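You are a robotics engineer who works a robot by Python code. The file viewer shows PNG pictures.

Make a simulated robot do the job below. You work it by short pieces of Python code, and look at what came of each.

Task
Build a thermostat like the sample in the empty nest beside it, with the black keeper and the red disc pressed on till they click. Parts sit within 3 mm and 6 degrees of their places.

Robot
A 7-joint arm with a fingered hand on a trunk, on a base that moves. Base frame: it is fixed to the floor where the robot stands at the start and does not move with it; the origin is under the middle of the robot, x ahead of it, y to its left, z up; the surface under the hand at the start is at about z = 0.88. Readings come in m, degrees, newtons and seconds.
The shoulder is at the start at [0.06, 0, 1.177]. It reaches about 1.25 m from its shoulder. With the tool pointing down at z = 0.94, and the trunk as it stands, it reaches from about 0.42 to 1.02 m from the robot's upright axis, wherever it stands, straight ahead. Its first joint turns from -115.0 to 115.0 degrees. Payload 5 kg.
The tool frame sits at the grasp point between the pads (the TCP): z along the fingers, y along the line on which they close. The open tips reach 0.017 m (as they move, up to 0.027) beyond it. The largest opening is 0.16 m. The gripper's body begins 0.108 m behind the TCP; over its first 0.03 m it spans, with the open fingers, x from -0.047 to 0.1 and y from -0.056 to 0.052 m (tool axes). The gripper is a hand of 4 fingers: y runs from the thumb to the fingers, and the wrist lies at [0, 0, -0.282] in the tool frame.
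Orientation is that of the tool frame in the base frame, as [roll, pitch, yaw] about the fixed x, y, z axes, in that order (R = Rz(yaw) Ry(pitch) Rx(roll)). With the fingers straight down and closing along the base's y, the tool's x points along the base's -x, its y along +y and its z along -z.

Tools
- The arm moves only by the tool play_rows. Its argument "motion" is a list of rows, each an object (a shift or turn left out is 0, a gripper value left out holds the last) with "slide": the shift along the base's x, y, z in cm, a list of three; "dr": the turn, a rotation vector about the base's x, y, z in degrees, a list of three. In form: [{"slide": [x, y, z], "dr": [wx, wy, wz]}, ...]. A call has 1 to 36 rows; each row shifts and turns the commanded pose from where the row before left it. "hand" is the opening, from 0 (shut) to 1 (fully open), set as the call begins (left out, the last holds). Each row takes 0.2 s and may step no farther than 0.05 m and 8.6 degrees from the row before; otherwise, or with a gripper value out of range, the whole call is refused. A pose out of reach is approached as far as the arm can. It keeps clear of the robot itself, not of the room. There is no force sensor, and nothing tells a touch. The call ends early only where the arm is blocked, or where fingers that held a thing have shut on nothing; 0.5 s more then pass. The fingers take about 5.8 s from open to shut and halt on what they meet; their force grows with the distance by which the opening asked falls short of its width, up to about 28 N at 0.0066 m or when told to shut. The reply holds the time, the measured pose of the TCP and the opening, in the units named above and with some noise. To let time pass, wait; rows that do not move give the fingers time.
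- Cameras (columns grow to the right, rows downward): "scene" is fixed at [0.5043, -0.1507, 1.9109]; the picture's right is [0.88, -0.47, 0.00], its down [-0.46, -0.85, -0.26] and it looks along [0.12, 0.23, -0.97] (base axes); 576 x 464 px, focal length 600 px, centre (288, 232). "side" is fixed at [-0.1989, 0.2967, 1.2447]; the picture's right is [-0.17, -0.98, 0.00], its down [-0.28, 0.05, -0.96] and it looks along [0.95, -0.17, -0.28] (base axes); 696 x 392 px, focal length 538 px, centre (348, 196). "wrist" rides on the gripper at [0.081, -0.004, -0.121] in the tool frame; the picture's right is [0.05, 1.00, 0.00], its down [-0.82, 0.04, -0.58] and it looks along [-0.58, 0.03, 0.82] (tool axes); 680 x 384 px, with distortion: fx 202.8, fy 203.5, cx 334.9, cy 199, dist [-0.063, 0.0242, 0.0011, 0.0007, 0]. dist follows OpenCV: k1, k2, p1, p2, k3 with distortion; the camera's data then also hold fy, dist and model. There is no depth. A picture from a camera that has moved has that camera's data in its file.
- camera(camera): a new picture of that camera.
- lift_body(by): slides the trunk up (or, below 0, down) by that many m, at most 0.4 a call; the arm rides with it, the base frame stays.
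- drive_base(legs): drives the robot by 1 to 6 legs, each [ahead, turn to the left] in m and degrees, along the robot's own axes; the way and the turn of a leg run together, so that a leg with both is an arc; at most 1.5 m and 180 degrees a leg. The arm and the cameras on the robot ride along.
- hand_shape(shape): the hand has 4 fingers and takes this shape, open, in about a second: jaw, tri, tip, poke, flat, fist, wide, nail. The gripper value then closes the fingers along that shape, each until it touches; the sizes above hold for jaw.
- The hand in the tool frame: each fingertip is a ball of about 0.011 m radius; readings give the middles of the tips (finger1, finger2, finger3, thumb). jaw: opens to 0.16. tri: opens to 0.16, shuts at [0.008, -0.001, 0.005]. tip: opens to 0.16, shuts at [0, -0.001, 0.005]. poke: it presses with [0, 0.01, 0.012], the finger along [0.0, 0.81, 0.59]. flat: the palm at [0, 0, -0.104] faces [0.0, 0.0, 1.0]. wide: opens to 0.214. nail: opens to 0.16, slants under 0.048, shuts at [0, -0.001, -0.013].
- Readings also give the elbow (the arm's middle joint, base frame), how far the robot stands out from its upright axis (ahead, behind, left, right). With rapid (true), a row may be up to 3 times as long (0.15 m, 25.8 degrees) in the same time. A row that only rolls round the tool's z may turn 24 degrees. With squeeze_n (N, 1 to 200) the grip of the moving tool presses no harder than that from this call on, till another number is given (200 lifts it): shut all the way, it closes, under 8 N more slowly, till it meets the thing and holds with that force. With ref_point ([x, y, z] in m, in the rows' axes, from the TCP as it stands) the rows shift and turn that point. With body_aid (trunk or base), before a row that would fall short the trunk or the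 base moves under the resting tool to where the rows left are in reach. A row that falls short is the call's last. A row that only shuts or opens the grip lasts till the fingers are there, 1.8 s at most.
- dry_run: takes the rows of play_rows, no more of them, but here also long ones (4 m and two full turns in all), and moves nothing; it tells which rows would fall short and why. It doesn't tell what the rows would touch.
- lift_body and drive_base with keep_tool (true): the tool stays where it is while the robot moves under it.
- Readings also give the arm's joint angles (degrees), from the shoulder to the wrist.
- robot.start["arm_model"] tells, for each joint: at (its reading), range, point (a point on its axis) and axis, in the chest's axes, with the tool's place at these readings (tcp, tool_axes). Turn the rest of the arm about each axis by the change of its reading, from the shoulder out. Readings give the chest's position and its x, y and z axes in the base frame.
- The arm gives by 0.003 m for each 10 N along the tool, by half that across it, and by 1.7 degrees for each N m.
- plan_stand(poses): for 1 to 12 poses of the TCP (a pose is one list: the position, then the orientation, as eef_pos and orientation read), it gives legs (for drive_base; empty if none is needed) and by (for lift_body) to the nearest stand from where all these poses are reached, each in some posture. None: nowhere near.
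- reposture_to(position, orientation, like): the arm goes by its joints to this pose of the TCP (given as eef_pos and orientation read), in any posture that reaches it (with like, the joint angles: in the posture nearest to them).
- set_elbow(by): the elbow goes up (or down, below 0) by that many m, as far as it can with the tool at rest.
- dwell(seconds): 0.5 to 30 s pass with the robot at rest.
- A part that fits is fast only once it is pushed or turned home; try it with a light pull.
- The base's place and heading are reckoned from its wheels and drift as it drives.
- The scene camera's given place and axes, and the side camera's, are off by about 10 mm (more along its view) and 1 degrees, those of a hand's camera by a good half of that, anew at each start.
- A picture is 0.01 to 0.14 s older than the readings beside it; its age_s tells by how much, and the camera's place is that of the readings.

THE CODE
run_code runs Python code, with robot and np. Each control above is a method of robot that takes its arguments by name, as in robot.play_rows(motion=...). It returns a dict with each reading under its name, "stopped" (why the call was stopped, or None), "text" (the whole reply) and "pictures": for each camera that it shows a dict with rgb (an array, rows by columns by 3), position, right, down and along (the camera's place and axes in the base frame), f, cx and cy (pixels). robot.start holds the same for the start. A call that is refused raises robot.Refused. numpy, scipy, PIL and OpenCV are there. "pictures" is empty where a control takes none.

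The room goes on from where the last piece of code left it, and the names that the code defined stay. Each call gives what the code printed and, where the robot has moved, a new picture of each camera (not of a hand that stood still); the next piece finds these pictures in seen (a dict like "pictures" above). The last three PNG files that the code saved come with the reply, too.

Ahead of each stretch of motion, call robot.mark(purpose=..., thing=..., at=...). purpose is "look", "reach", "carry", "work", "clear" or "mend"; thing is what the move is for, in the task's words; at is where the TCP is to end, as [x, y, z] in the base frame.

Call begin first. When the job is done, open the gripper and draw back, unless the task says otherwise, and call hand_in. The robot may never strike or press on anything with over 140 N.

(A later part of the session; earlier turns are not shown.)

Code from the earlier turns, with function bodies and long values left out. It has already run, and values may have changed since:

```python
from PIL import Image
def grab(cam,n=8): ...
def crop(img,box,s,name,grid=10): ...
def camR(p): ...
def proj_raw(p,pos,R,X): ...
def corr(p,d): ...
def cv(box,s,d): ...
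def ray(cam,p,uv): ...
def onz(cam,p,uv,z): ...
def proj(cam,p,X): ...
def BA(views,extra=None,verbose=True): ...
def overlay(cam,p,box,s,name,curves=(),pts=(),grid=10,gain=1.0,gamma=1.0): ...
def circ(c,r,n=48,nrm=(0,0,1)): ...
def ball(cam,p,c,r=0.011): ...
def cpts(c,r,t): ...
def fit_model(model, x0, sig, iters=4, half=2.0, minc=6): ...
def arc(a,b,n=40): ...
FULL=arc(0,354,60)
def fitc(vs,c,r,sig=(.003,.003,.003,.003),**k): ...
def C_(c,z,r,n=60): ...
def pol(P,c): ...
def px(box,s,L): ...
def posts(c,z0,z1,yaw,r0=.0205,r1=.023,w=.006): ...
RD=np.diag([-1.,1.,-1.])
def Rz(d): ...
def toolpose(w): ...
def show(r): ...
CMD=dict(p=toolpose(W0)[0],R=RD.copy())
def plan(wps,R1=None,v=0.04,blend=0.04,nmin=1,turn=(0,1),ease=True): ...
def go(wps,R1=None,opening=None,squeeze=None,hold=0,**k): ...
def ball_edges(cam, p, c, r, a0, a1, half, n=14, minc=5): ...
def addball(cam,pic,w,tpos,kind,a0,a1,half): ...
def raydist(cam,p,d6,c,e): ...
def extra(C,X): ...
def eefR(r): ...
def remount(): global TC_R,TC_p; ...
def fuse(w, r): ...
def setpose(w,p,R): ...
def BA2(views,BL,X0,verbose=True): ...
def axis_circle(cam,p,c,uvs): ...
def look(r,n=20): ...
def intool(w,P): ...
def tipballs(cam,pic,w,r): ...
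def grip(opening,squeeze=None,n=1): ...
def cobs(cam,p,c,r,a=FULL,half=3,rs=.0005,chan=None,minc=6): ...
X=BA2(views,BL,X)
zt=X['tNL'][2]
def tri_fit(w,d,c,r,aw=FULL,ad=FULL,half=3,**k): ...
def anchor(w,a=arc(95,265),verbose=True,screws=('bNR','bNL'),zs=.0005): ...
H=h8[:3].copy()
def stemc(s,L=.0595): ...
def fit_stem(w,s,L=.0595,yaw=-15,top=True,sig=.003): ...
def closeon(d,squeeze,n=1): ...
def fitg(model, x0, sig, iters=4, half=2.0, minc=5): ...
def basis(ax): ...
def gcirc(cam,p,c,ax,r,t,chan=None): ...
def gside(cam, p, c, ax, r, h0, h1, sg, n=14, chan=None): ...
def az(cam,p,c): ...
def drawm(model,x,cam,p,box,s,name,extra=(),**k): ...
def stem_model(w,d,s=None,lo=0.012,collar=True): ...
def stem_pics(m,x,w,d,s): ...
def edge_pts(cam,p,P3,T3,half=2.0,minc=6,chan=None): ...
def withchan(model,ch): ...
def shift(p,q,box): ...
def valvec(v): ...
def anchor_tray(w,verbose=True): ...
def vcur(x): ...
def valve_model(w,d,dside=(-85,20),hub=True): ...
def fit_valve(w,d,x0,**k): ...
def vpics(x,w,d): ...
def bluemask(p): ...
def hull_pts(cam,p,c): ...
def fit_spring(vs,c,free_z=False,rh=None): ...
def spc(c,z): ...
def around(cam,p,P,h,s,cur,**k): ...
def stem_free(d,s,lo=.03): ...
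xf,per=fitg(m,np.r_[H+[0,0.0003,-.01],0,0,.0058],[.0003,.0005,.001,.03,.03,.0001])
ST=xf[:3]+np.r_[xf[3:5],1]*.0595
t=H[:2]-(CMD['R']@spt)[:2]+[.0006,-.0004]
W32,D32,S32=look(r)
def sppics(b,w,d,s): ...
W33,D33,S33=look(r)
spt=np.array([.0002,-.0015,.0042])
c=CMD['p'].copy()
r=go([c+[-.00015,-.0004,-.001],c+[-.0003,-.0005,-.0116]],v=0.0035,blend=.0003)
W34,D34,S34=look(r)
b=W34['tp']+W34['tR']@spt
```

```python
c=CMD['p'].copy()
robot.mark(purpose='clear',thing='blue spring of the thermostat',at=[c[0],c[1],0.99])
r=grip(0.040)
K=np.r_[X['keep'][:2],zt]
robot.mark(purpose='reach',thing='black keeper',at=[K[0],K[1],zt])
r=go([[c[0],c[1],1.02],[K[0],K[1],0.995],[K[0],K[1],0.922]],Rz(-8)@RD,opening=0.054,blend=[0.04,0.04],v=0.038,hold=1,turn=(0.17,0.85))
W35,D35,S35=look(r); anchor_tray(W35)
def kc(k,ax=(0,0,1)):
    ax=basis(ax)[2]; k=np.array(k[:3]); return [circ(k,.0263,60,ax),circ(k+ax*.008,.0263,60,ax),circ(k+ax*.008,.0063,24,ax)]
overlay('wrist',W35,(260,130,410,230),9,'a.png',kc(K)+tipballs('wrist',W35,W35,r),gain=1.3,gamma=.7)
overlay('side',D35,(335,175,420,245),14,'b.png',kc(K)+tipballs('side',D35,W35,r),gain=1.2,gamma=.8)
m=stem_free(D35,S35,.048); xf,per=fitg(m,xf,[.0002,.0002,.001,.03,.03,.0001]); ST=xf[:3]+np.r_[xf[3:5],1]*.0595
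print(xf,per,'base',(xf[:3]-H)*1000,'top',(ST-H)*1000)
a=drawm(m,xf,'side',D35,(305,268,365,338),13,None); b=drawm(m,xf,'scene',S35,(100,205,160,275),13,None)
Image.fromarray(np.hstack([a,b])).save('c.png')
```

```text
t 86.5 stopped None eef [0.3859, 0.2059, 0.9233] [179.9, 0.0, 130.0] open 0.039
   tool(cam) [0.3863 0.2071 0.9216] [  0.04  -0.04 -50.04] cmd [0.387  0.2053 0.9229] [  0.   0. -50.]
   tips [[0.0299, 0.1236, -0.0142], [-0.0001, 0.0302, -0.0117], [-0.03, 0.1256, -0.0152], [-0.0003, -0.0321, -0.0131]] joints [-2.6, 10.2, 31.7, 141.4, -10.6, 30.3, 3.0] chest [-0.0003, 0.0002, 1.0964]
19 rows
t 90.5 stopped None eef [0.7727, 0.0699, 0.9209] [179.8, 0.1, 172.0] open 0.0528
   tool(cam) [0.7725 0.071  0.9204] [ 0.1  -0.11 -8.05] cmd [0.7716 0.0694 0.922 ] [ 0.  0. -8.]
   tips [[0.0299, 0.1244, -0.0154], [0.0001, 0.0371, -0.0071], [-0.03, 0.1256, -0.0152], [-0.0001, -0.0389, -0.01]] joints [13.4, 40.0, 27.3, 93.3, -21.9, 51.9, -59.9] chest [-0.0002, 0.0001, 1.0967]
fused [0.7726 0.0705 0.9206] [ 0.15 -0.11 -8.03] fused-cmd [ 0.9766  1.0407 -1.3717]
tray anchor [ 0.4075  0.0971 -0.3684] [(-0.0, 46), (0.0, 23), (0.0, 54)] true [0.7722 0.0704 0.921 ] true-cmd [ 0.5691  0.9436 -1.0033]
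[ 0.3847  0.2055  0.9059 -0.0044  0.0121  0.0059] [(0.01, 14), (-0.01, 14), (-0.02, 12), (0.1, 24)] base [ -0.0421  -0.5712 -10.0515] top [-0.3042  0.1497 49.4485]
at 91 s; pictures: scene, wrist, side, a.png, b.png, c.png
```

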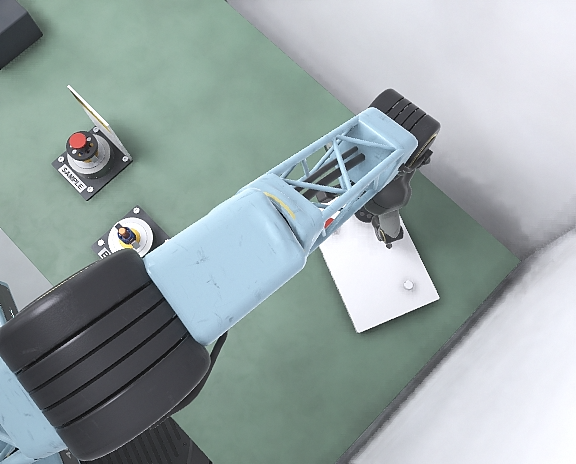

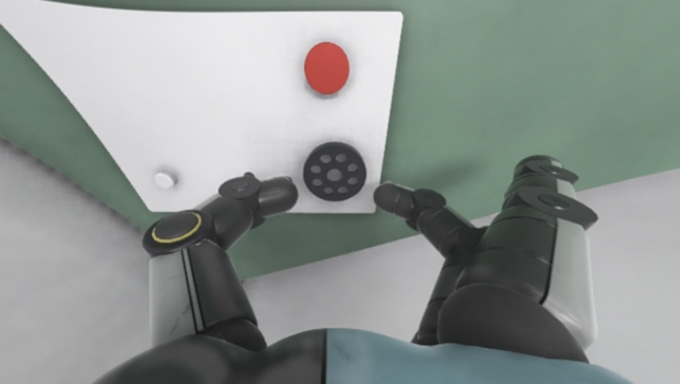

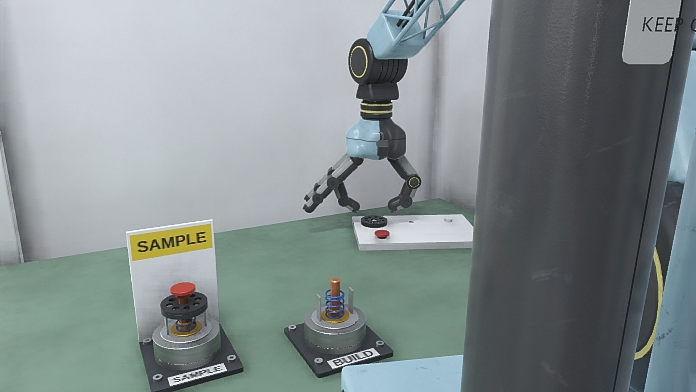

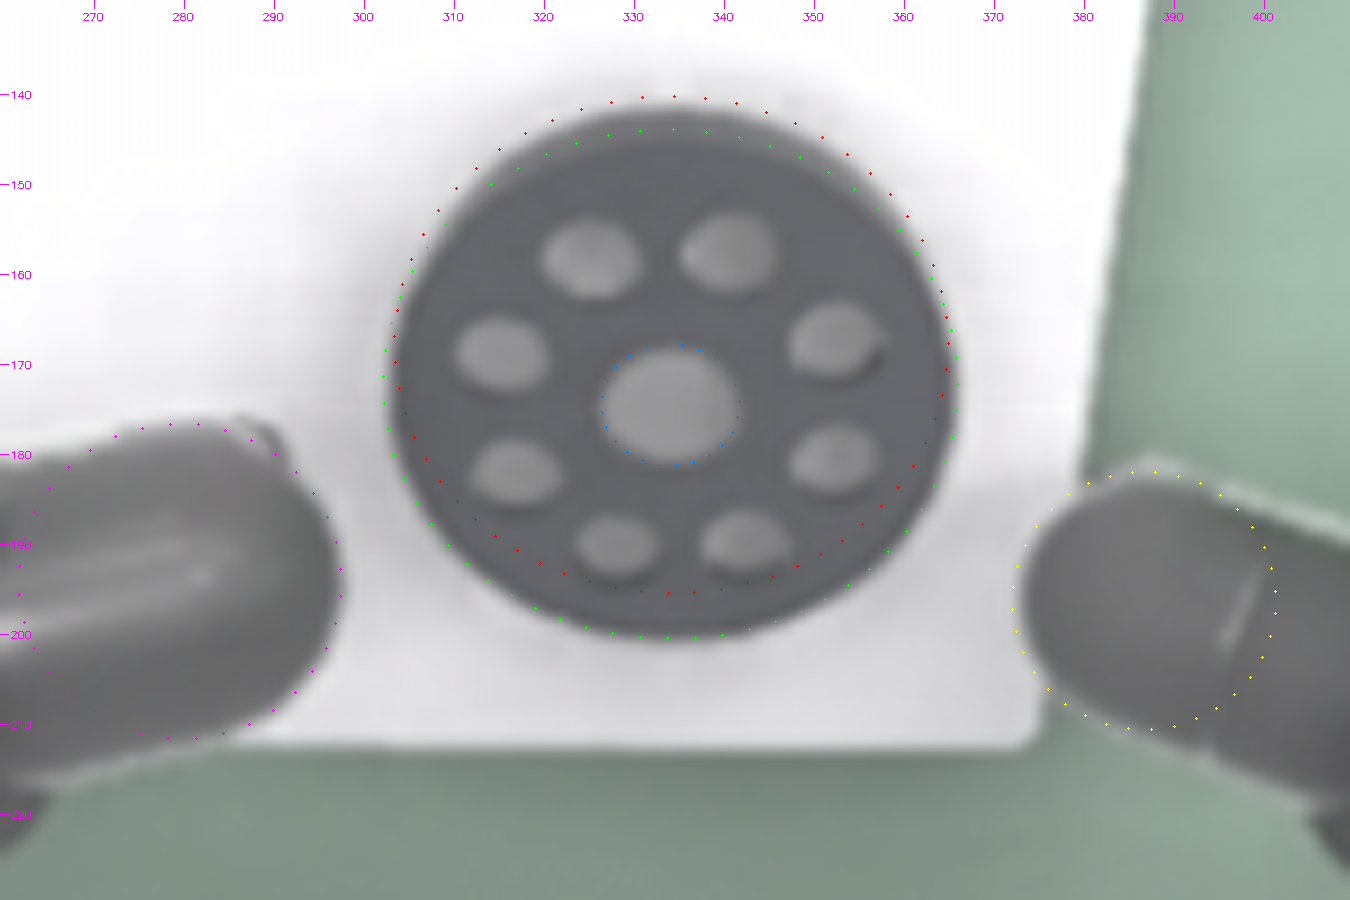

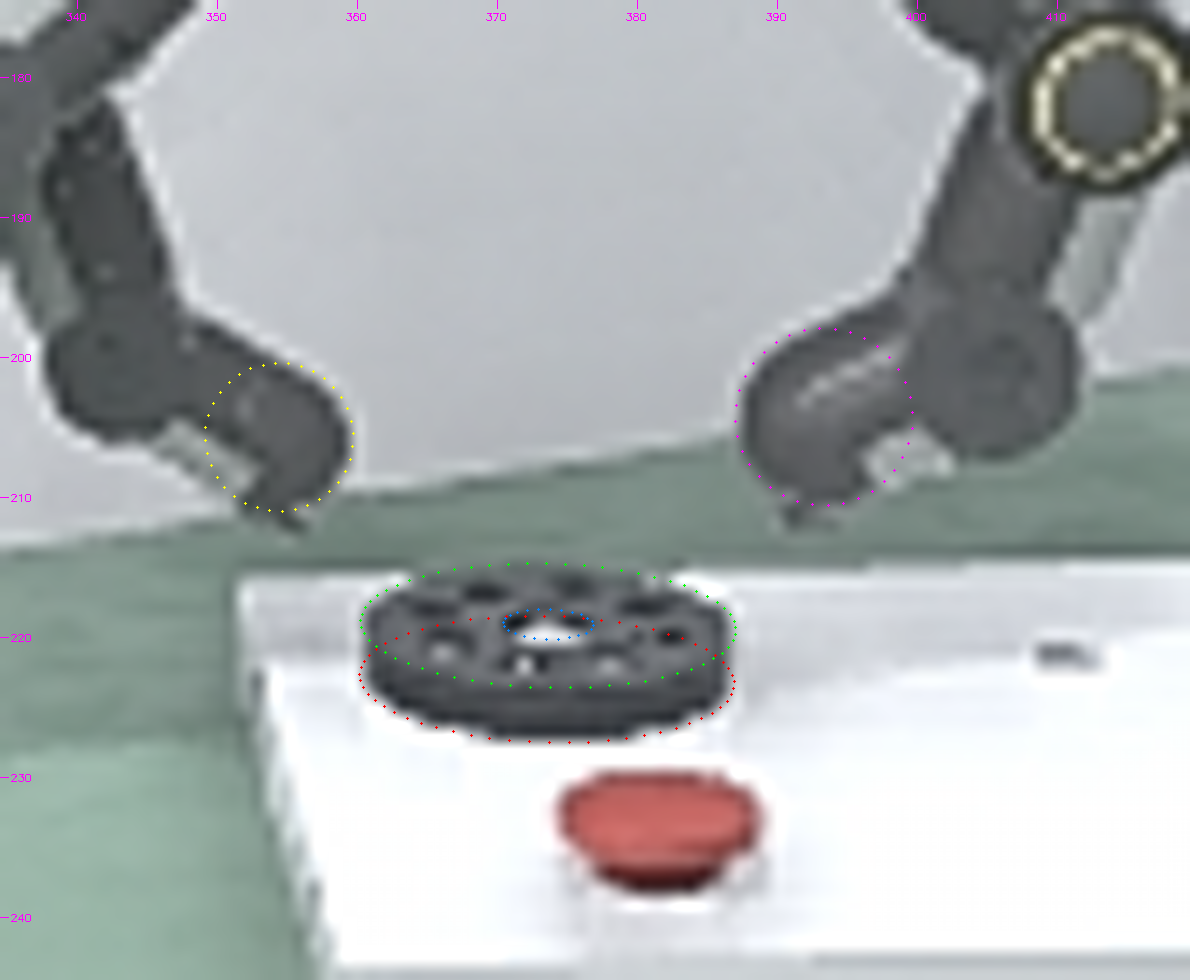

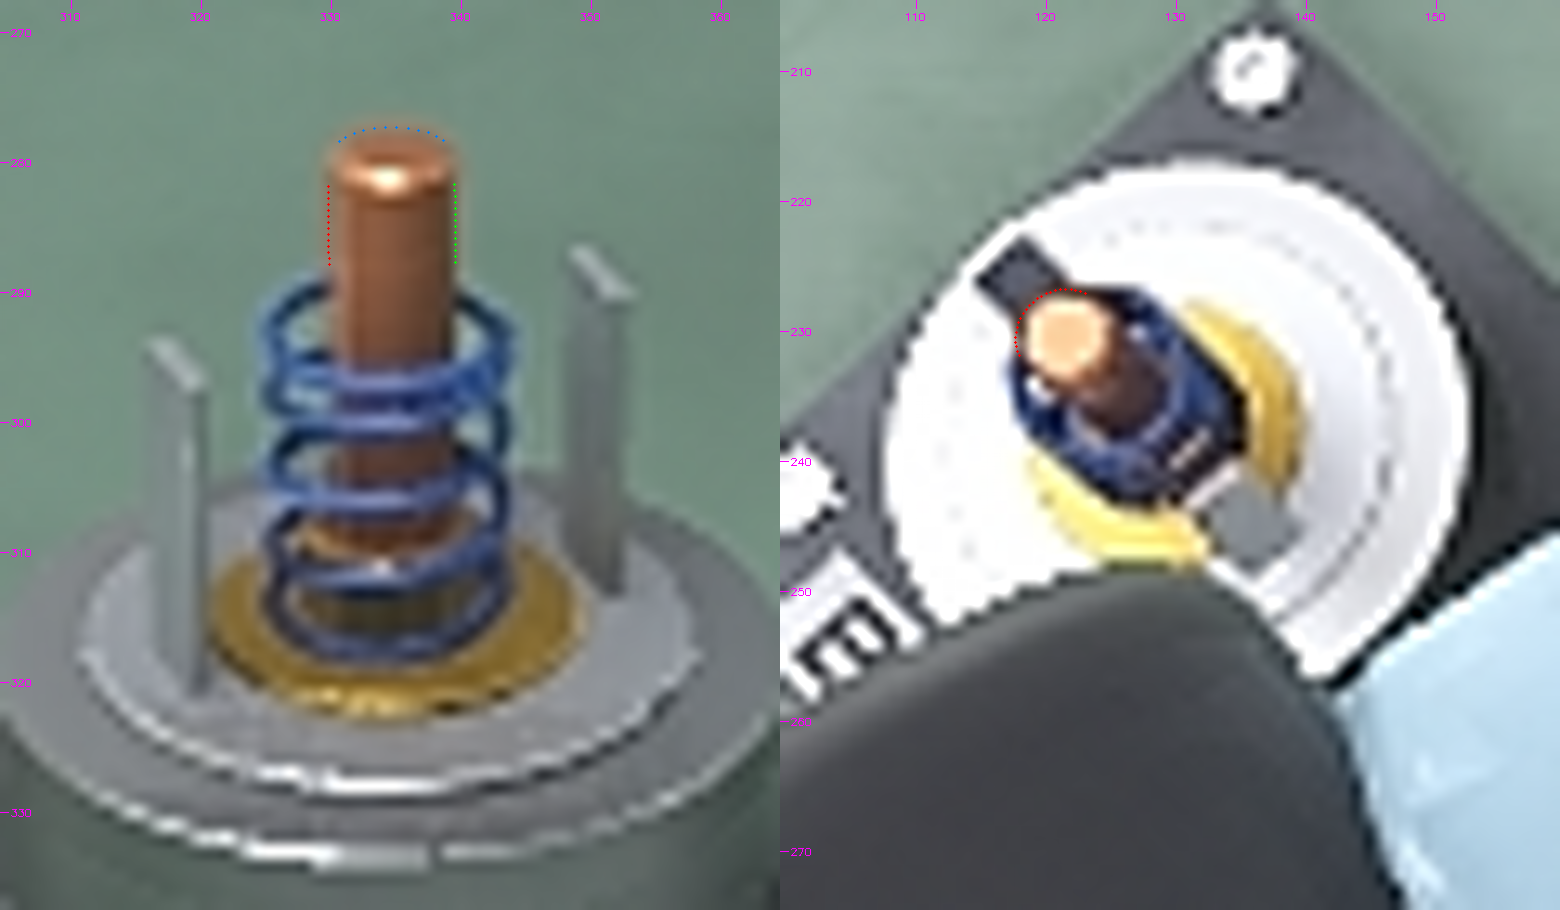

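```python
def keeper_model(w,d=None,holes=range(8),near=(-55,55),far=(140,220),centre=True,dtop=None,dbot=None,dholes=(),s=None,sarc=None):
    # x: top centre(3), tilt(2), R, hole circle radius, hole radius, heading, centre hole radius, thickness
    def model(x):
        t=x[:3]; ax=np.r_[x[3:5],1]; a,b,ax=basis(ax); m=[]
        hp=lambda i:t+x[6]*(np.cos(x[8]+i*np.pi/4)*a+np.sin(x[8]+i*np.pi/4)*b)
        if w is not None:
            aw=az('wrist',w,t)
            if near: m.append(gcirc('wrist',w,t-ax*(x[10]-.0003),ax,x[5],arc(aw+near[0],aw+near[1],30)))
            if far: m.append(gcirc('wrist',w,t-ax*.0003,ax,x[5],arc(aw+far[0],aw+far[1],24)))
            if centre: m.append(gcirc('wrist',w,t,ax,x[9],FULL[::3]))
            m+=[gcirc('wrist',w,hp(i),ax,x[7],FULL[::5]) for i in holes]
        if d is not None:
            ad=az('side',d,t)
            for q in dtop or []: m.append(gcirc('side',d,t-ax*.0003,ax,x[5],arc(ad+q[0],ad+q[1],24)))
            for q in dbot or []: m.append(gcirc('side',d,t-ax*(x[10]-.0003),ax,x[5],arc(ad+q[0],ad+q[1],24)))
        if s is not None:
            a2=az('scene',s,t); m.append(gcirc('scene',s,t-ax*(x[10]-.0003),ax,x[5],arc(a2+sarc[0],a2+sarc[1],16)))
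        return m
    return model
xk,per=fitg(keeper_model(W35,near=(-85,85),far=(100,260)),np.r_[K+[0,0,.0078],0,0,.0258,.0166,.004,np.radians(20.5),.0063,.0078],[.002,.002,1e-5,1e-5,1e-5,.001,.001,.001,.1,.001,.001])
print(xk,np.degrees(xk[8]),per,intool(W35,xk)*1000)
d=xk[:2]-W35['tp'][:2]
r=go([np.r_[CMD['p'][:2]+0.6*d,zt+.0055]],opening=0.049,v=0.006,hold=1)
W36,D36,S36=look(r); anchor_tray(W36)
SK=[.002,.002,1e-5,1e-5,1e-5,1e-4,1e-4,2e-4,.05,2e-4,1e-5]
x,per=fitg(keeper_model(W36),xk,SK); print(x,intool(W36,x)*1000)
def kc(x):
    ax=basis(np.r_[x[3:5],1])[2]; t=np.array(x[:3]); return [circ(t-ax*x[10],x[5],60,ax),circ(t,x[5],60,ax),circ(t,x[9],24,ax)]
overlay('wrist',W36,(260,140,410,230),9,'a.png',kc(x)+tipballs('wrist',W36,W36,r),gain=1.3,gamma=.7)
overlay('side',D36,(335,185,420,245),14,'b.png',kc(x)+tipballs('side',D36,W36,r),gain=1.2,gamma=.8)
```

```text
[ 0.7719  0.0695  0.9004 -0.     -0.      0.0266  0.0162  0.0036  0.3549  0.0059  0.0052] 20.3367464488924 [(-0.09, 26), (0.2, 24), (-0.01, 20), (-0.11, 12), (-0.11, 12), (-0.11, 12), (0.09, 12), (0.14, 12), (0.04, 12), (-0.01, 12), (-0.21, 12)] [ 0.2541 -0.9479 20.5697]
8 rows
t 92.6 stopped None eef [0.7714, 0.0695, 0.8983] [179.7, 0.1, 172.0] open 0.0488
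   tool(cam) [0.7721 0.0704 0.8967] [ 0.21 -0.22 -7.97] cmd [0.7714 0.0689 0.8981] [ 0.  0. -8.]
   tips [[0.0292, 0.1232, -0.0139], [0.0, 0.0352, -0.0104], [-0.03, 0.1228, -0.0136], [0.0009, -0.0367, -0.0123]] joints [12.9, 41.5, 26.5, 93.9, -22.6, 49.8, -59.3] chest [-0.0003, 0.0002, 1.0967]
fused [0.7717 0.07   0.8975] [ 0.25 -0.17 -7.98] fused-cmd [ 0.3105  1.0672 -0.618 ]
tray anchor [-0.0606 -0.1764 -0.1135] [(-0.0, 40), (0.0, 8), (-0.0, 42)] true [0.7718 0.0701 0.8976] true-cmd [ 0.3711  1.2435 -0.5045]
[ 0.7719  0.0695  0.9004 -0.     -0.      0.0269  0.0163  0.0036  0.3501  0.0059  0.0052] [-0.1556 -0.6283 -2.8071]
at 93 s; pictures: scene, wrist, side, a.png, b.png
```

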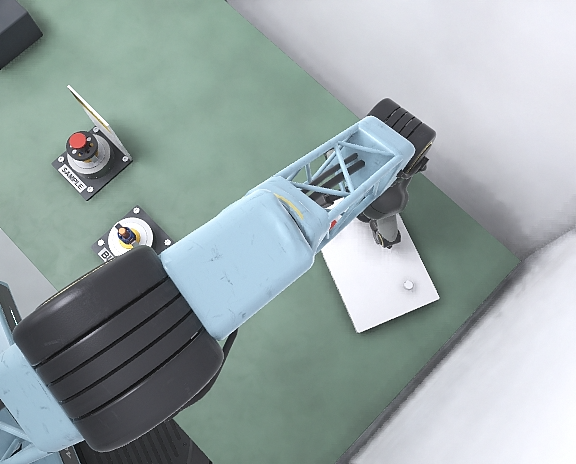

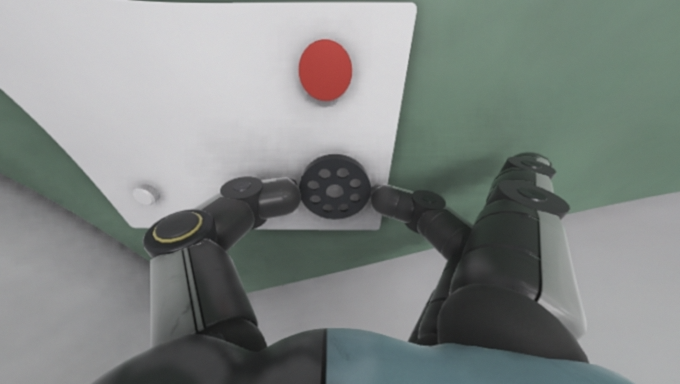

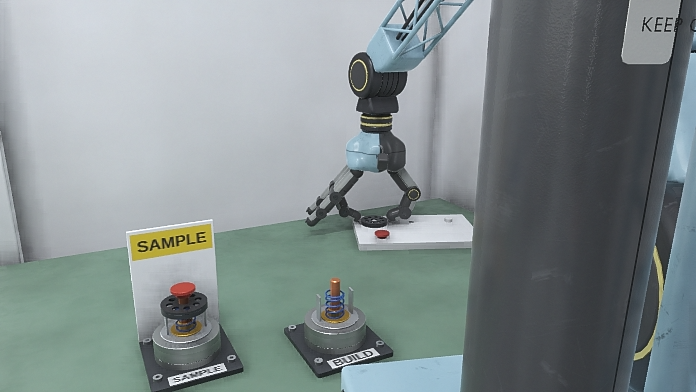

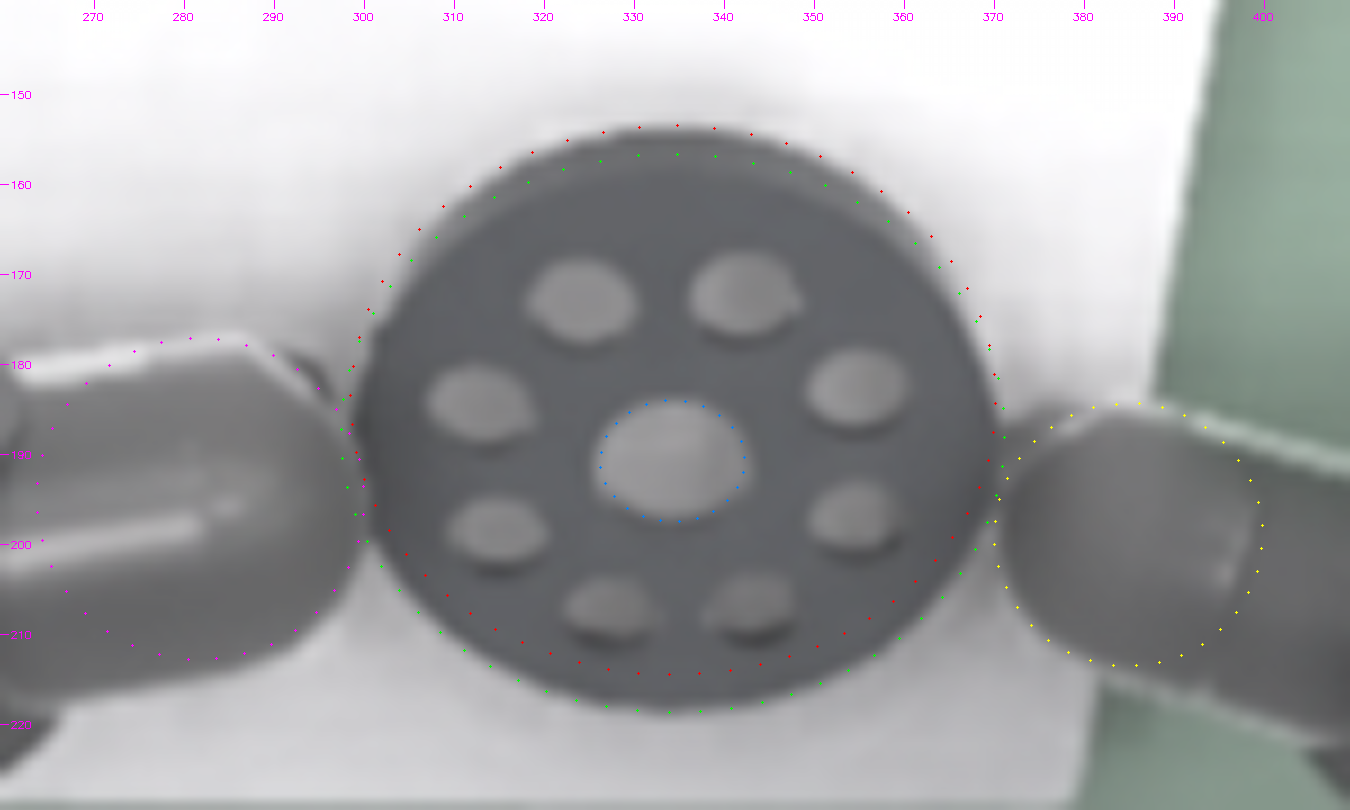

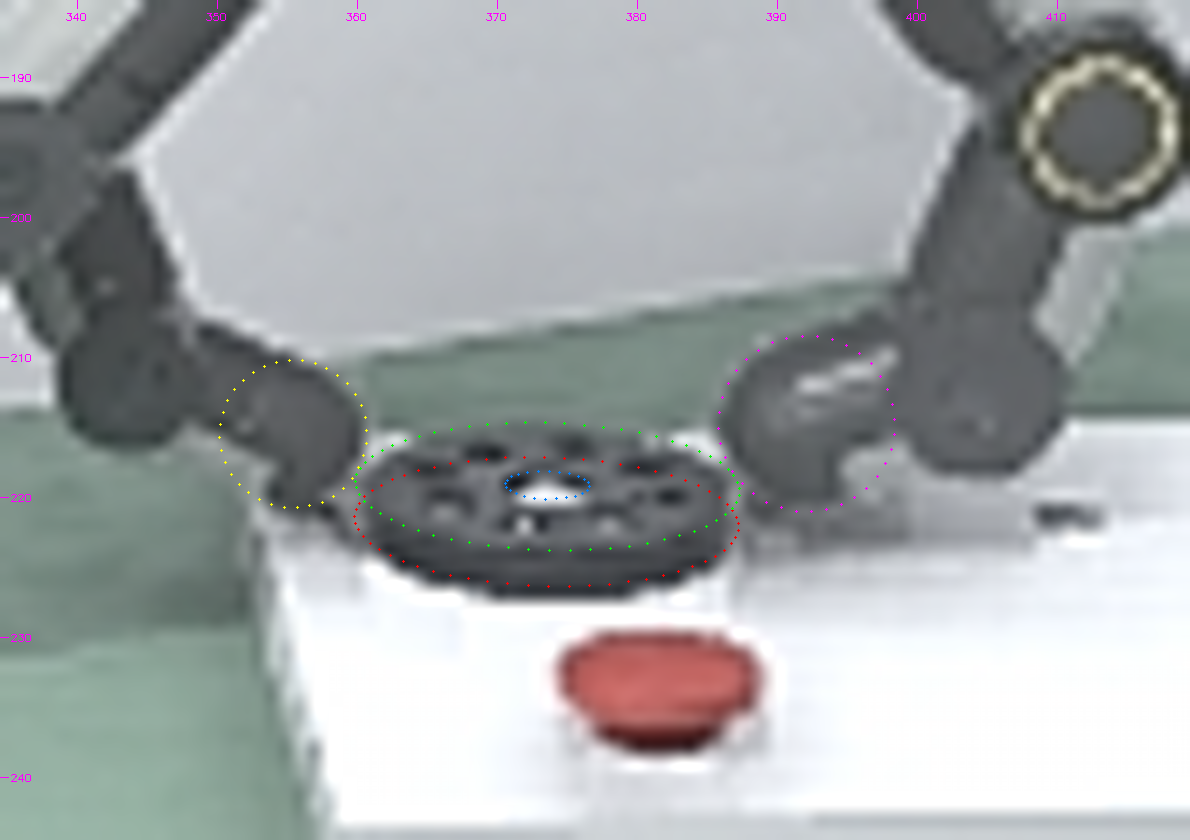

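```python
r=go([CMD['p']+[0,-.0002,-.0066]],v=0.003)
r=grip(0,8)
W37,D37,S37=look(r); anchor_tray(W37)
xk[5]=.0263; xk[10]=.006
SK=[.002,.002,1e-5,1e-5,1e-5,1e-5,1e-5,2e-4,.05,2e-4,1e-5]
x37,per=fitg(keeper_model(W37),xk,SK); print(x37,intool(W37,x37)*1000)
overlay('wrist',W37,(260,140,410,230),9,'a.png',kc(x37)+tipballs('wrist',W37,W37,r),gain=1.3,gamma=.7)
overlay('side',D37,(335,185,420,245),14,'b.png',kc(x37)+tipballs('side',D37,W37,r),gain=1.2,gamma=.8)
```

```text
4 rows
t 93.9 stopped None eef [0.7702, 0.0694, 0.8921] [179.8, 0.2, 172.0] open 0.0487
   tool(cam) [0.7704 0.0704 0.8922] [ 0.06 -0.13 -7.98] cmd [0.7714 0.0687 0.8915] [ 0.  0. -8.]
   tips [[0.0306, 0.1246, -0.0149], [0.0, 0.0352, -0.0104], [-0.0301, 0.1253, -0.0151], [0.0009, -0.0367, -0.0123]] joints [12.8, 41.8, 26.3, 94.2, -22.8, 49.3, -59.2] chest [-0.0005, 0.0001, 1.0968]
t 95.0 stopped None eef [0.7707, 0.0701, 0.8916] [179.8, 0.2, 172.0] open 0.0465
   tool(cam) [0.7715 0.0711 0.891 ] [ 0.15 -0.28 -8.  ] cmd [0.7714 0.0687 0.8915] [ 0.  0. -8.]
   tips [[0.0304, 0.1127, -0.006], [-0.0007, 0.0315, -0.0128], [-0.0308, 0.1129, -0.0061], [0.0005, -0.0356, -0.014]] joints [12.8, 41.8, 26.3, 94.2, -22.9, 49.2, -59.2] chest [-0.0004, 0.0001, 1.0967]
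fused [0.7711 0.0706 0.8913] [ 0.17 -0.25 -8.  ] fused-cmd [-0.3412  1.9197 -0.2298]
tray anchor [0.0502 0.6569 0.0027] [(0.0, 38), (0.0, 39)] true [0.771  0.07   0.8913] true-cmd [-0.3914  1.2628 -0.2325]
[ 0.7715  0.0691  0.9004 -0.      0.      0.0263  0.0162  0.0035  0.3588  0.0057  0.006 ] [-0.6166 -0.7935 -9.1327]
at 95 s; pictures: scene, wrist, side, a.png, b.png
```

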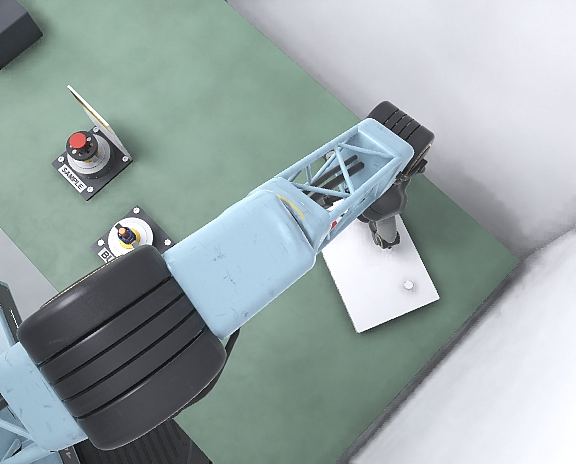

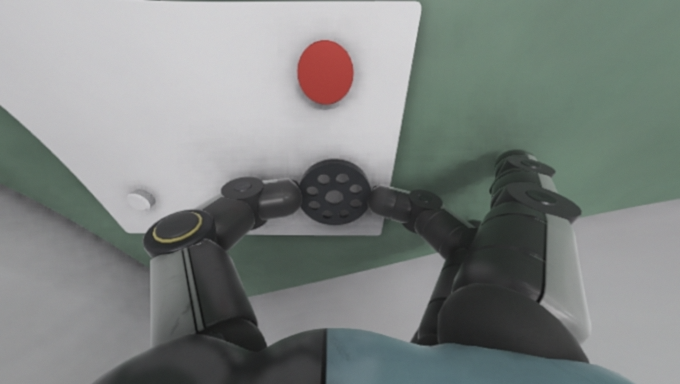

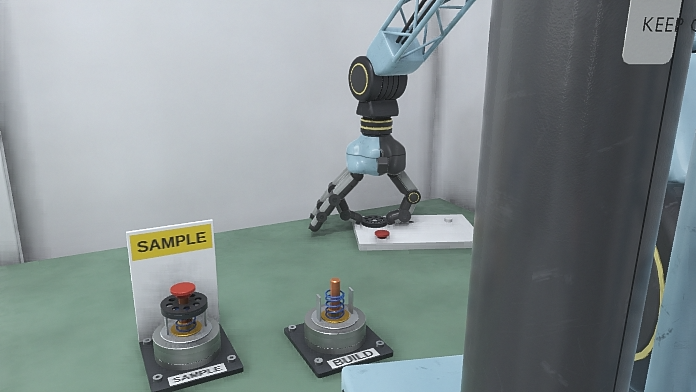

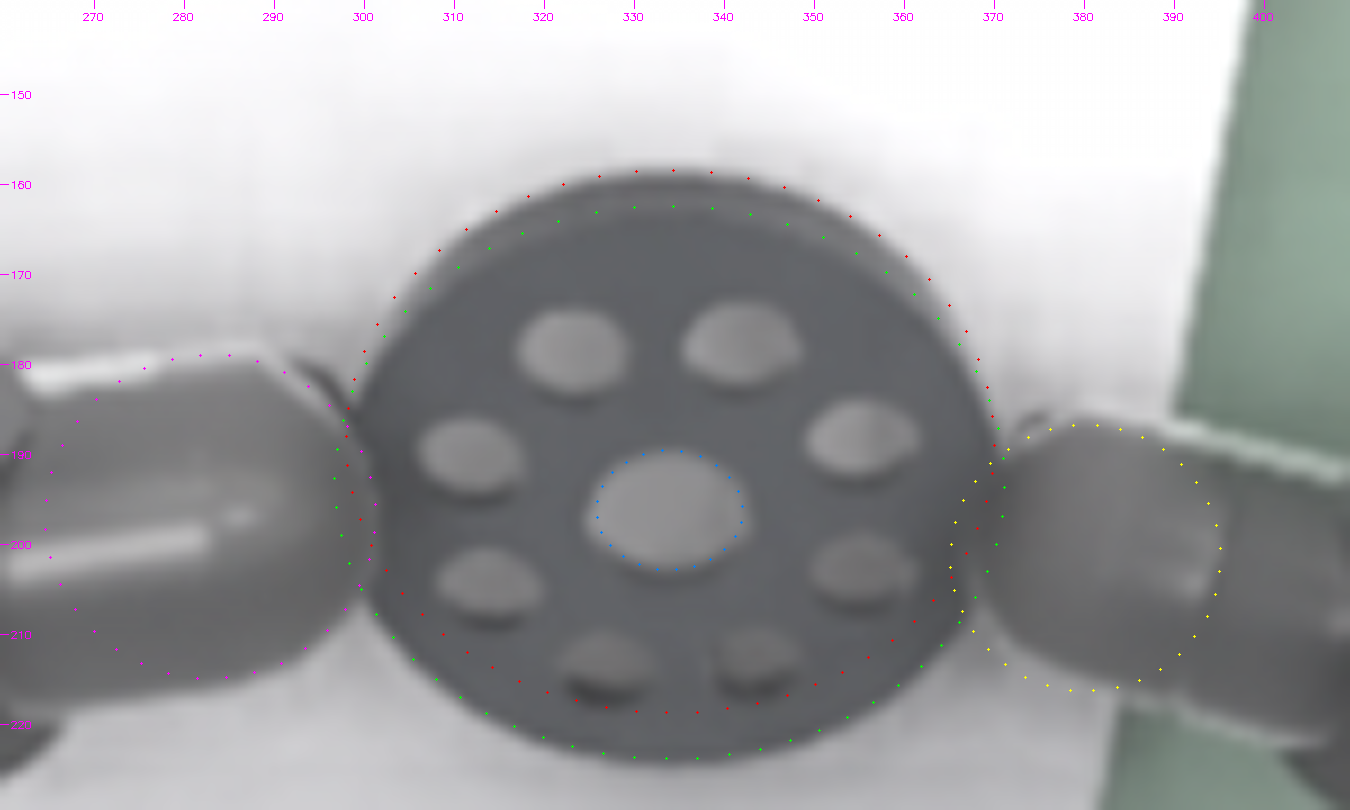

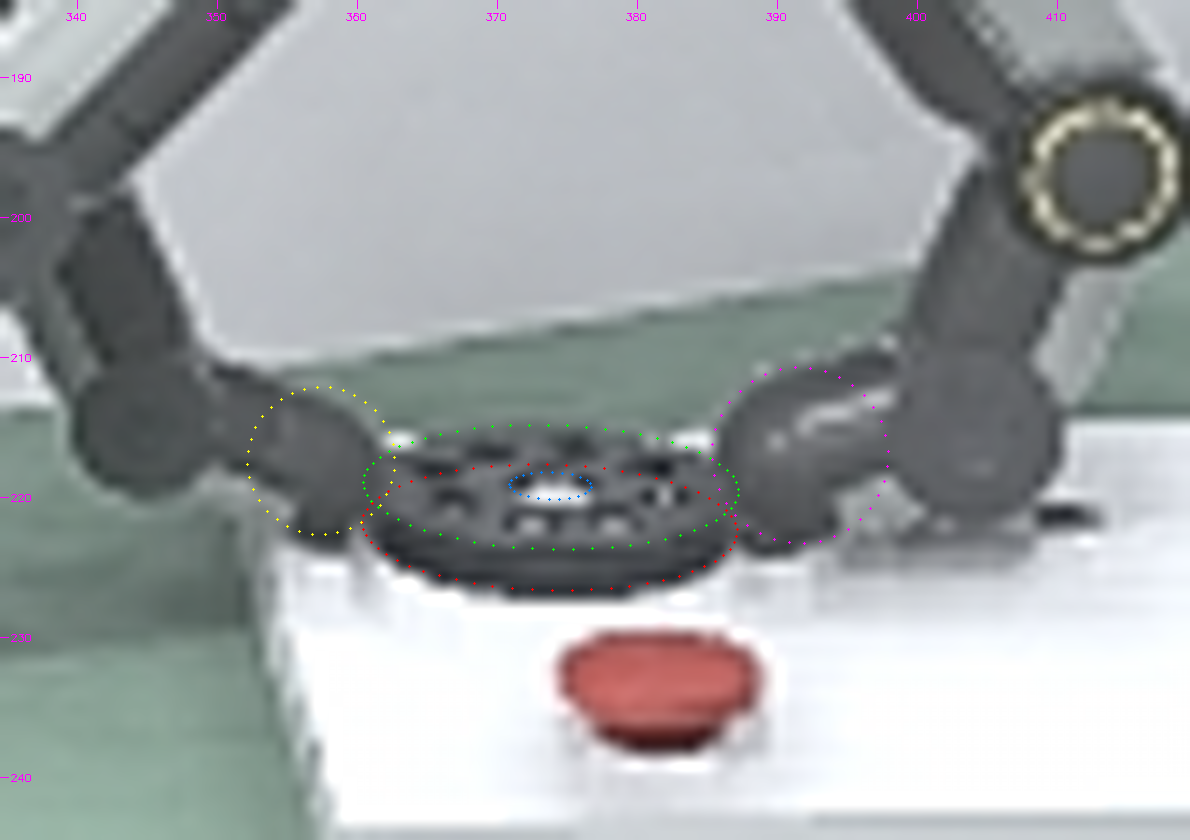

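```python
robot.mark(purpose='carry',thing='black keeper',at=[H[0],H[1],H[2]+.028])
r=go([CMD['p']+[0,0,.012]],v=0.004)
W38,D38,S38=look(r); anchor_tray(W38)
x0=x37.copy(); x0[:3]=W38['tp']+W38['tR']@intool(W37,x37)
SK2=[.002,.002,.002,.05,.05,1e-5,1e-5,2e-4,.05,2e-4,1e-5]
x38,per=fitg(keeper_model(W38,D38,dtop=[(130,230)],dbot=[(-50,50)]),x0,SK2); print(x38,np.degrees(x38[3:5]),intool(W38,x38)*1000,shift(W37,W38,(308,168,362,220)))
overlay('wrist',W38,(260,140,410,230),9,'a.png',kc(x0),gain=1.3,gamma=.7)
overlay('side',D38,(335,185,420,245),14,'b.png',kc(x0),gain=1.2,gamma=.8)
```

```text
5 rows
t 96.3 stopped None eef [0.7701, 0.0698, 0.9026] [179.7, 0.2, 172.0] open 0.0463
   tool(cam) [0.7716 0.0706 0.9025] [ 0.24 -0.13 -8.01] cmd [0.7714 0.0687 0.9035] [ 0.  0. -8.]
   tips [[0.0295, 0.099, 0.0022], [-0.0001, 0.0309, -0.0117], [-0.0296, 0.094, 0.0042], [-0.0002, -0.0351, -0.0139]] joints [13.0, 41.1, 26.6, 93.9, -22.4, 50.1, -59.5] chest [-0.0002, 0.0002, 1.0967]
fused [0.7708 0.0702 0.9025] [ 0.26 -0.17 -8.01] fused-cmd [-0.5929  1.4751 -0.9879]
tray anchor [0.0181 0.0993 0.2627] [(0.09, 41), (0.01, 45)] true [0.7708 0.0701 0.9023] true-cmd [-0.611   1.3758 -1.2506]
[ 0.7725  0.0692  0.9066 -0.033   0.0376  0.0267  0.0162  0.0034  0.3704  0.0056  0.006 ] [-1.89    2.1545] [-1.7604 -0.6194 -4.3176] [-0.01 -2.48]
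at 96 s; pictures: scene, wrist, side, a.png, b.png
```

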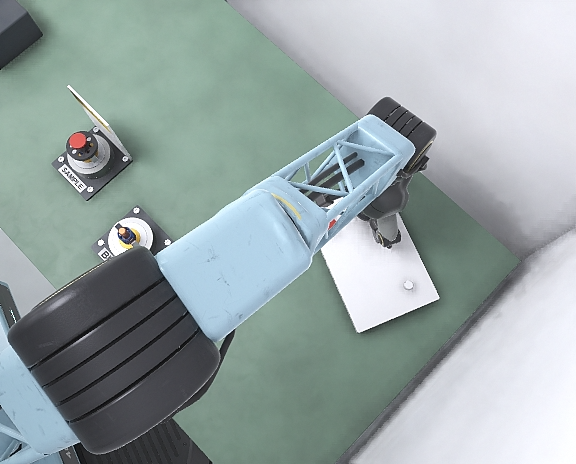

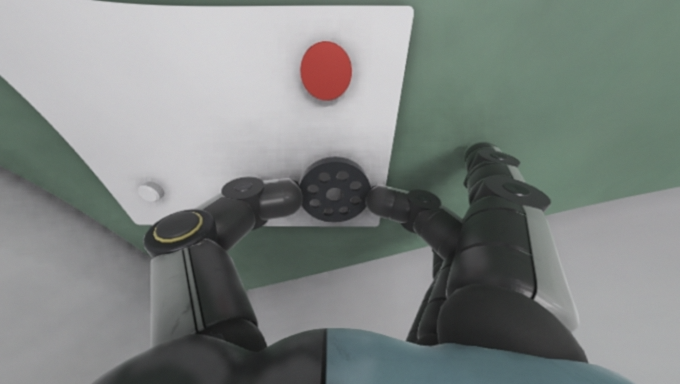

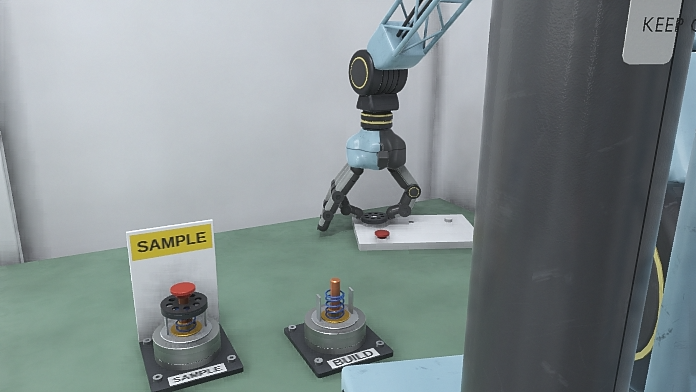

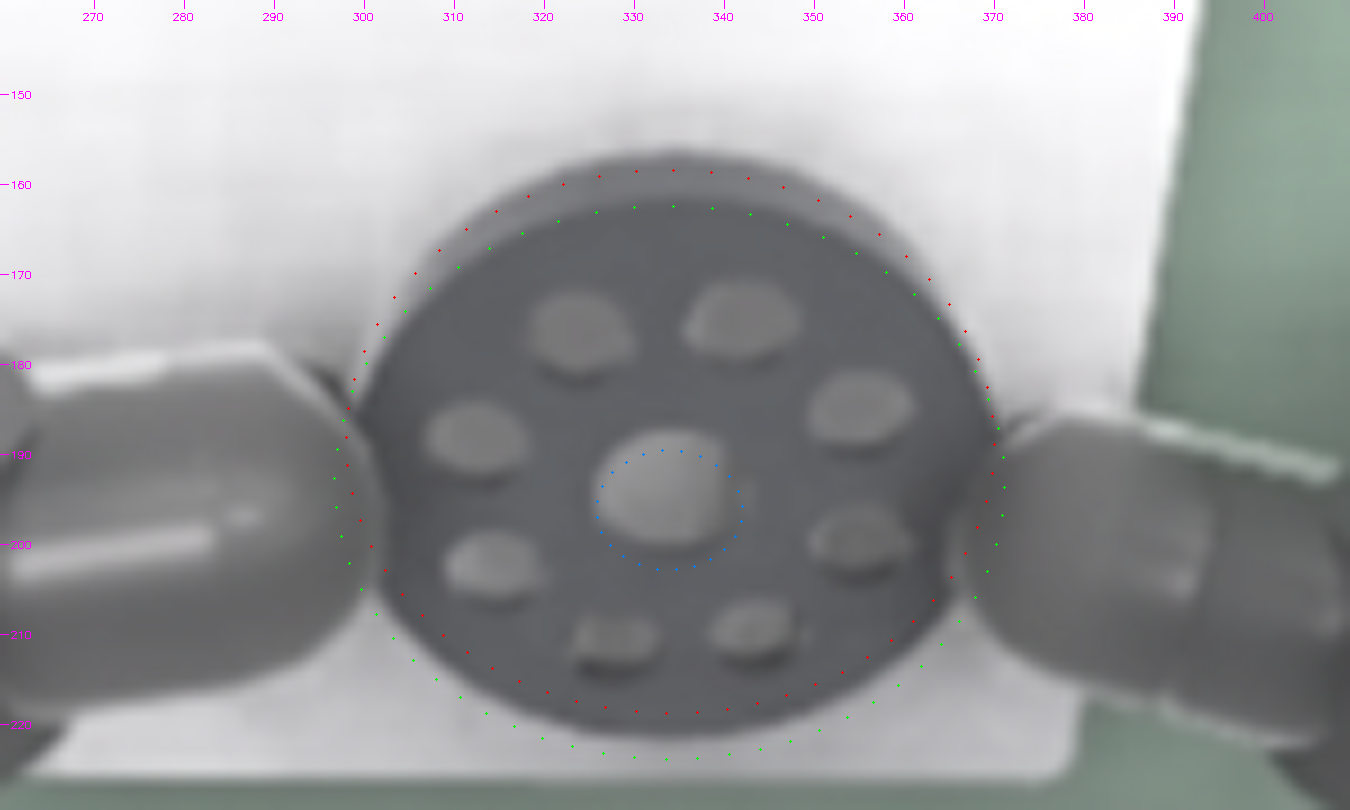

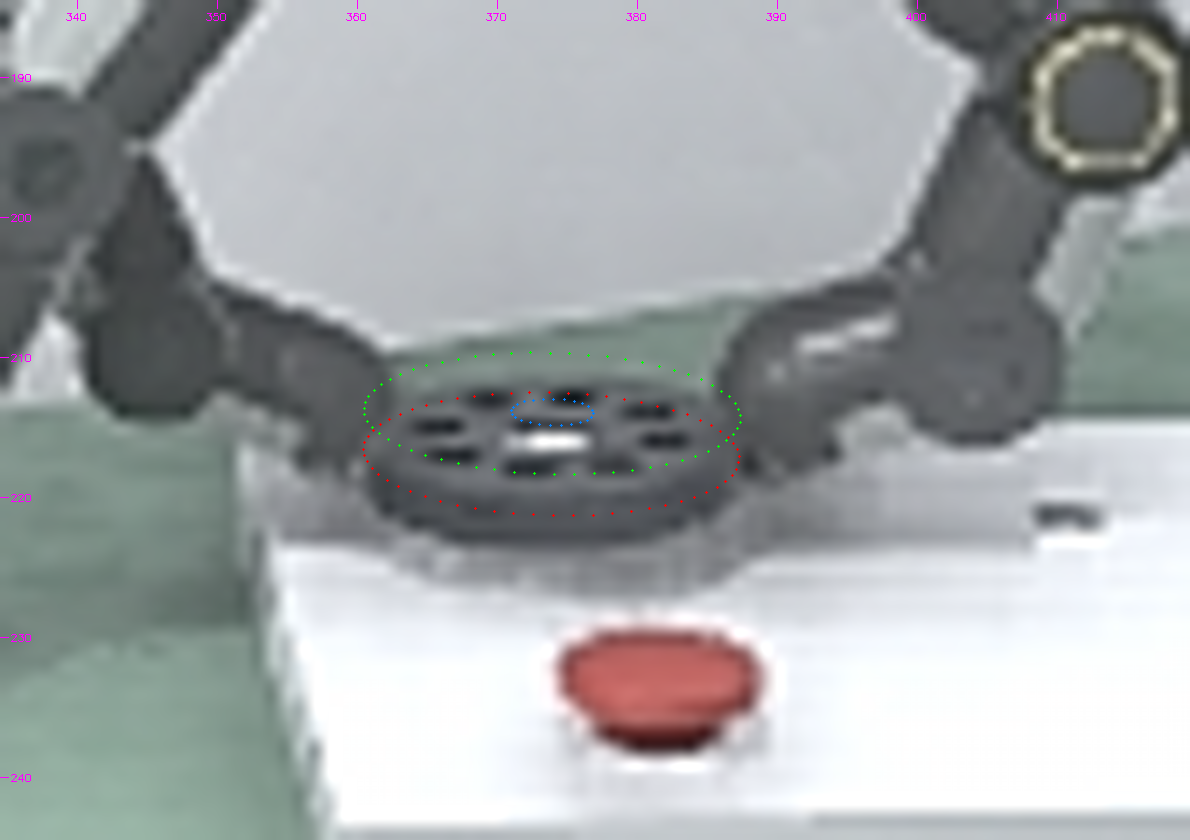

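```python
r=robot.dwell(seconds=1.0); show(r)
W39,D39,S39=look(r); anchor_tray(W39)
print(shift(W38,W39,(308,168,362,226)),shift(W38,W39,(320,215,350,226)),shift(W38,W39,(320,152,350,165)),shift(D38,D39,(362,208,386,226)))
```

```text
t 97.3 stopped None eef [0.77, 0.0697, 0.9025] [179.7, 0.1, 172.0] open 0.0463
   tool(cam) [0.7715 0.0704 0.9025] [ 0.23 -0.12 -8.02] cmd [0.7714 0.0687 0.9035] [ 0.  0. -8.]
   tips [[0.0295, 0.099, 0.0022], [-0.0001, 0.0309, -0.0117], [-0.0296, 0.094, 0.0042], [-0.0002, -0.0351, -0.0139]] joints [13.0, 41.1, 26.6, 93.9, -22.4, 50.1, -59.5] chest [-0.0002, 0.0002, 1.0967]
fused [0.7708 0.0701 0.9025] [ 0.26 -0.12 -8.01] fused-cmd [-0.6549  1.3544 -1.0448]
tray anchor [-0.9705 -0.0812  0.365 ] [(0.1, 41), (0.01, 4), (-0.0, 45)] true [0.7717 0.0701 0.9021] true-cmd [ 0.3155  1.4357 -1.4099]
[0.02 0.  ] [ 0.02 -0.  ] [-0.05 -0.  ] [-0.21 -0.04]
at 97 s; pictures: scene, wrist, side
```

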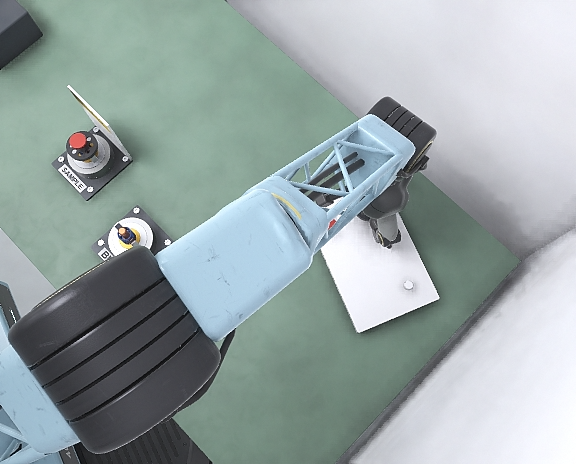

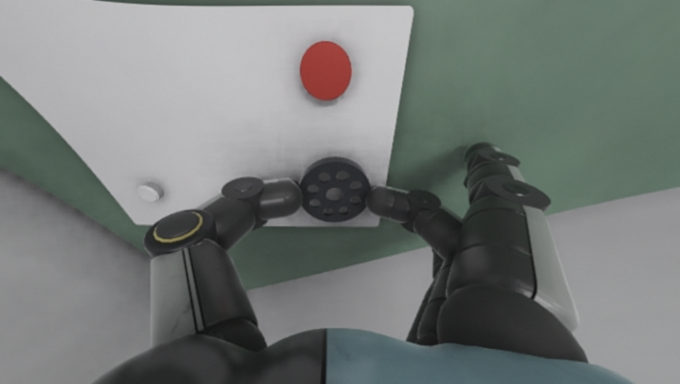

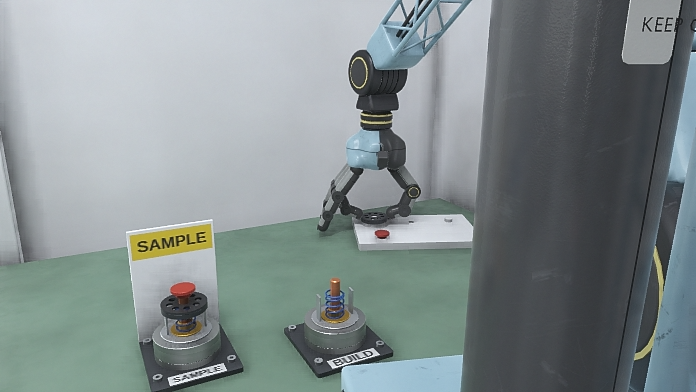

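```python
c=CMD['p'].copy(); R1=Rz(-11.3)@RD; kt=np.array([-.001,-.0007,-.005])
t=ST[:2]-(R1@kt)[:2]+[.0007,-.001]
r=go([[c[0],c[1],0.985],[t[0],t[1],1.002],[t[0],t[1],0.9745]],R1,blend=[0.04,0.014],v=0.026,hold=1,turn=(0.15,0.85))
W40,D40,S40=look(r); anchor(W40,arc(100,240),screws=('bNR','bNL'))
print(shift(W39,W40,(308,168,362,216)))
x0=x38.copy(); x0[:3]=W40['tp']+W40['tR']@kt; x0[8]-=np.radians(3.3); x0[5]=.026; x0[10]=.008
SK3=[.002,.002,.002,.05,.05,3e-4,1e-4,2e-4,.05,2e-4,5e-4]
m=keeper_model(W40,D40,dtop=[(135,225)],dbot=[(-60,60)])
x40,per=fitg(m,x0,SK3); print(x40,per,'\ntilt',np.degrees(x40[3:5]),'heading',np.degrees(x40[8]),'tool',intool(W40,x40)*1000,'off',(x40[:3]-ST)*1000)
def kh(x):
    a,b,ax=basis(np.r_[x[3:5],1]); return [np.concatenate([circ(x[:3]+x[6]*(np.cos(x[8]+i*np.pi/4)*a+np.sin(x[8]+i*np.pi/4)*b),.004,12,ax) for i in range(8)])]
def kpics(x,w,d,s=None):
    cur=kc(x)+kh(x)+[C_(ST,ST[2],.0058,24)]
    overlay('wrist',w,(280,140,390,235),10,'a.png',cur,gain=1.3,gamma=.7)
    v=int(proj('side',d,x[:3])[0,1]); overlay('side',d,(290,v-25,380,v+45),13,'b.png',cur,gain=1.2,gamma=.8)
    if s is not None: overlay('scene',s,(95,200,160,265),13,'c.png',cur)
kpics(x40,W40,D40,S40)
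```

```text
24 rows
t 102.2 stopped None eef [0.3821, 0.2077, 0.9737] [179.9, 0.0, 168.7] open 0.0463
   tool(cam) [0.3834 0.2069 0.9734] [  0.09  -0.1  -11.18] cmd [0.3843 0.2061 0.9745] [  0.    0.  -11.3]
   tips [[0.0295, 0.099, 0.0022], [-0.0001, 0.0309, -0.0117], [-0.0296, 0.094, 0.0042], [-0.0002, -0.0351, -0.0139]] joints [6.2, 3.5, 39.8, 139.6, -3.6, 37.7, -42.4] chest [-0.0004, 0.0003, 1.0967]
fused [0.3827 0.2073 0.9736] [  0.09  -0.05 -11.24] fused-cmd [-1.6027  1.2361 -0.9323]
anchor [ 0.0602 -0.0947  0.1324] (0.23, 88) true-cmd [-1.6629  1.3307 -1.0647]
[0.49 0.34]
[ 0.3838  0.2068  0.9787 -0.0336  0.0443  0.0265  0.0161  0.0035  0.3216  0.0055  0.0064] [(-0.04, 29), (0.1, 24), (-0.03, 18), (0.09, 10), (-0.17, 12), (-0.02, 12), (-0.03, 6), (0.01, 9), (-0.02, 9), (-0.08, 12), (-0.01, 10), (0.1, 24), (0.01, 24)] 
tilt [-1.9262  2.5408] heading 18.425599455420148 tool [-1.1807 -0.3744 -5.2457] off [-0.7272  0.6078 13.2941]
at 102 s; pictures: scene, wrist, side, a.png, b.png, c.png
```

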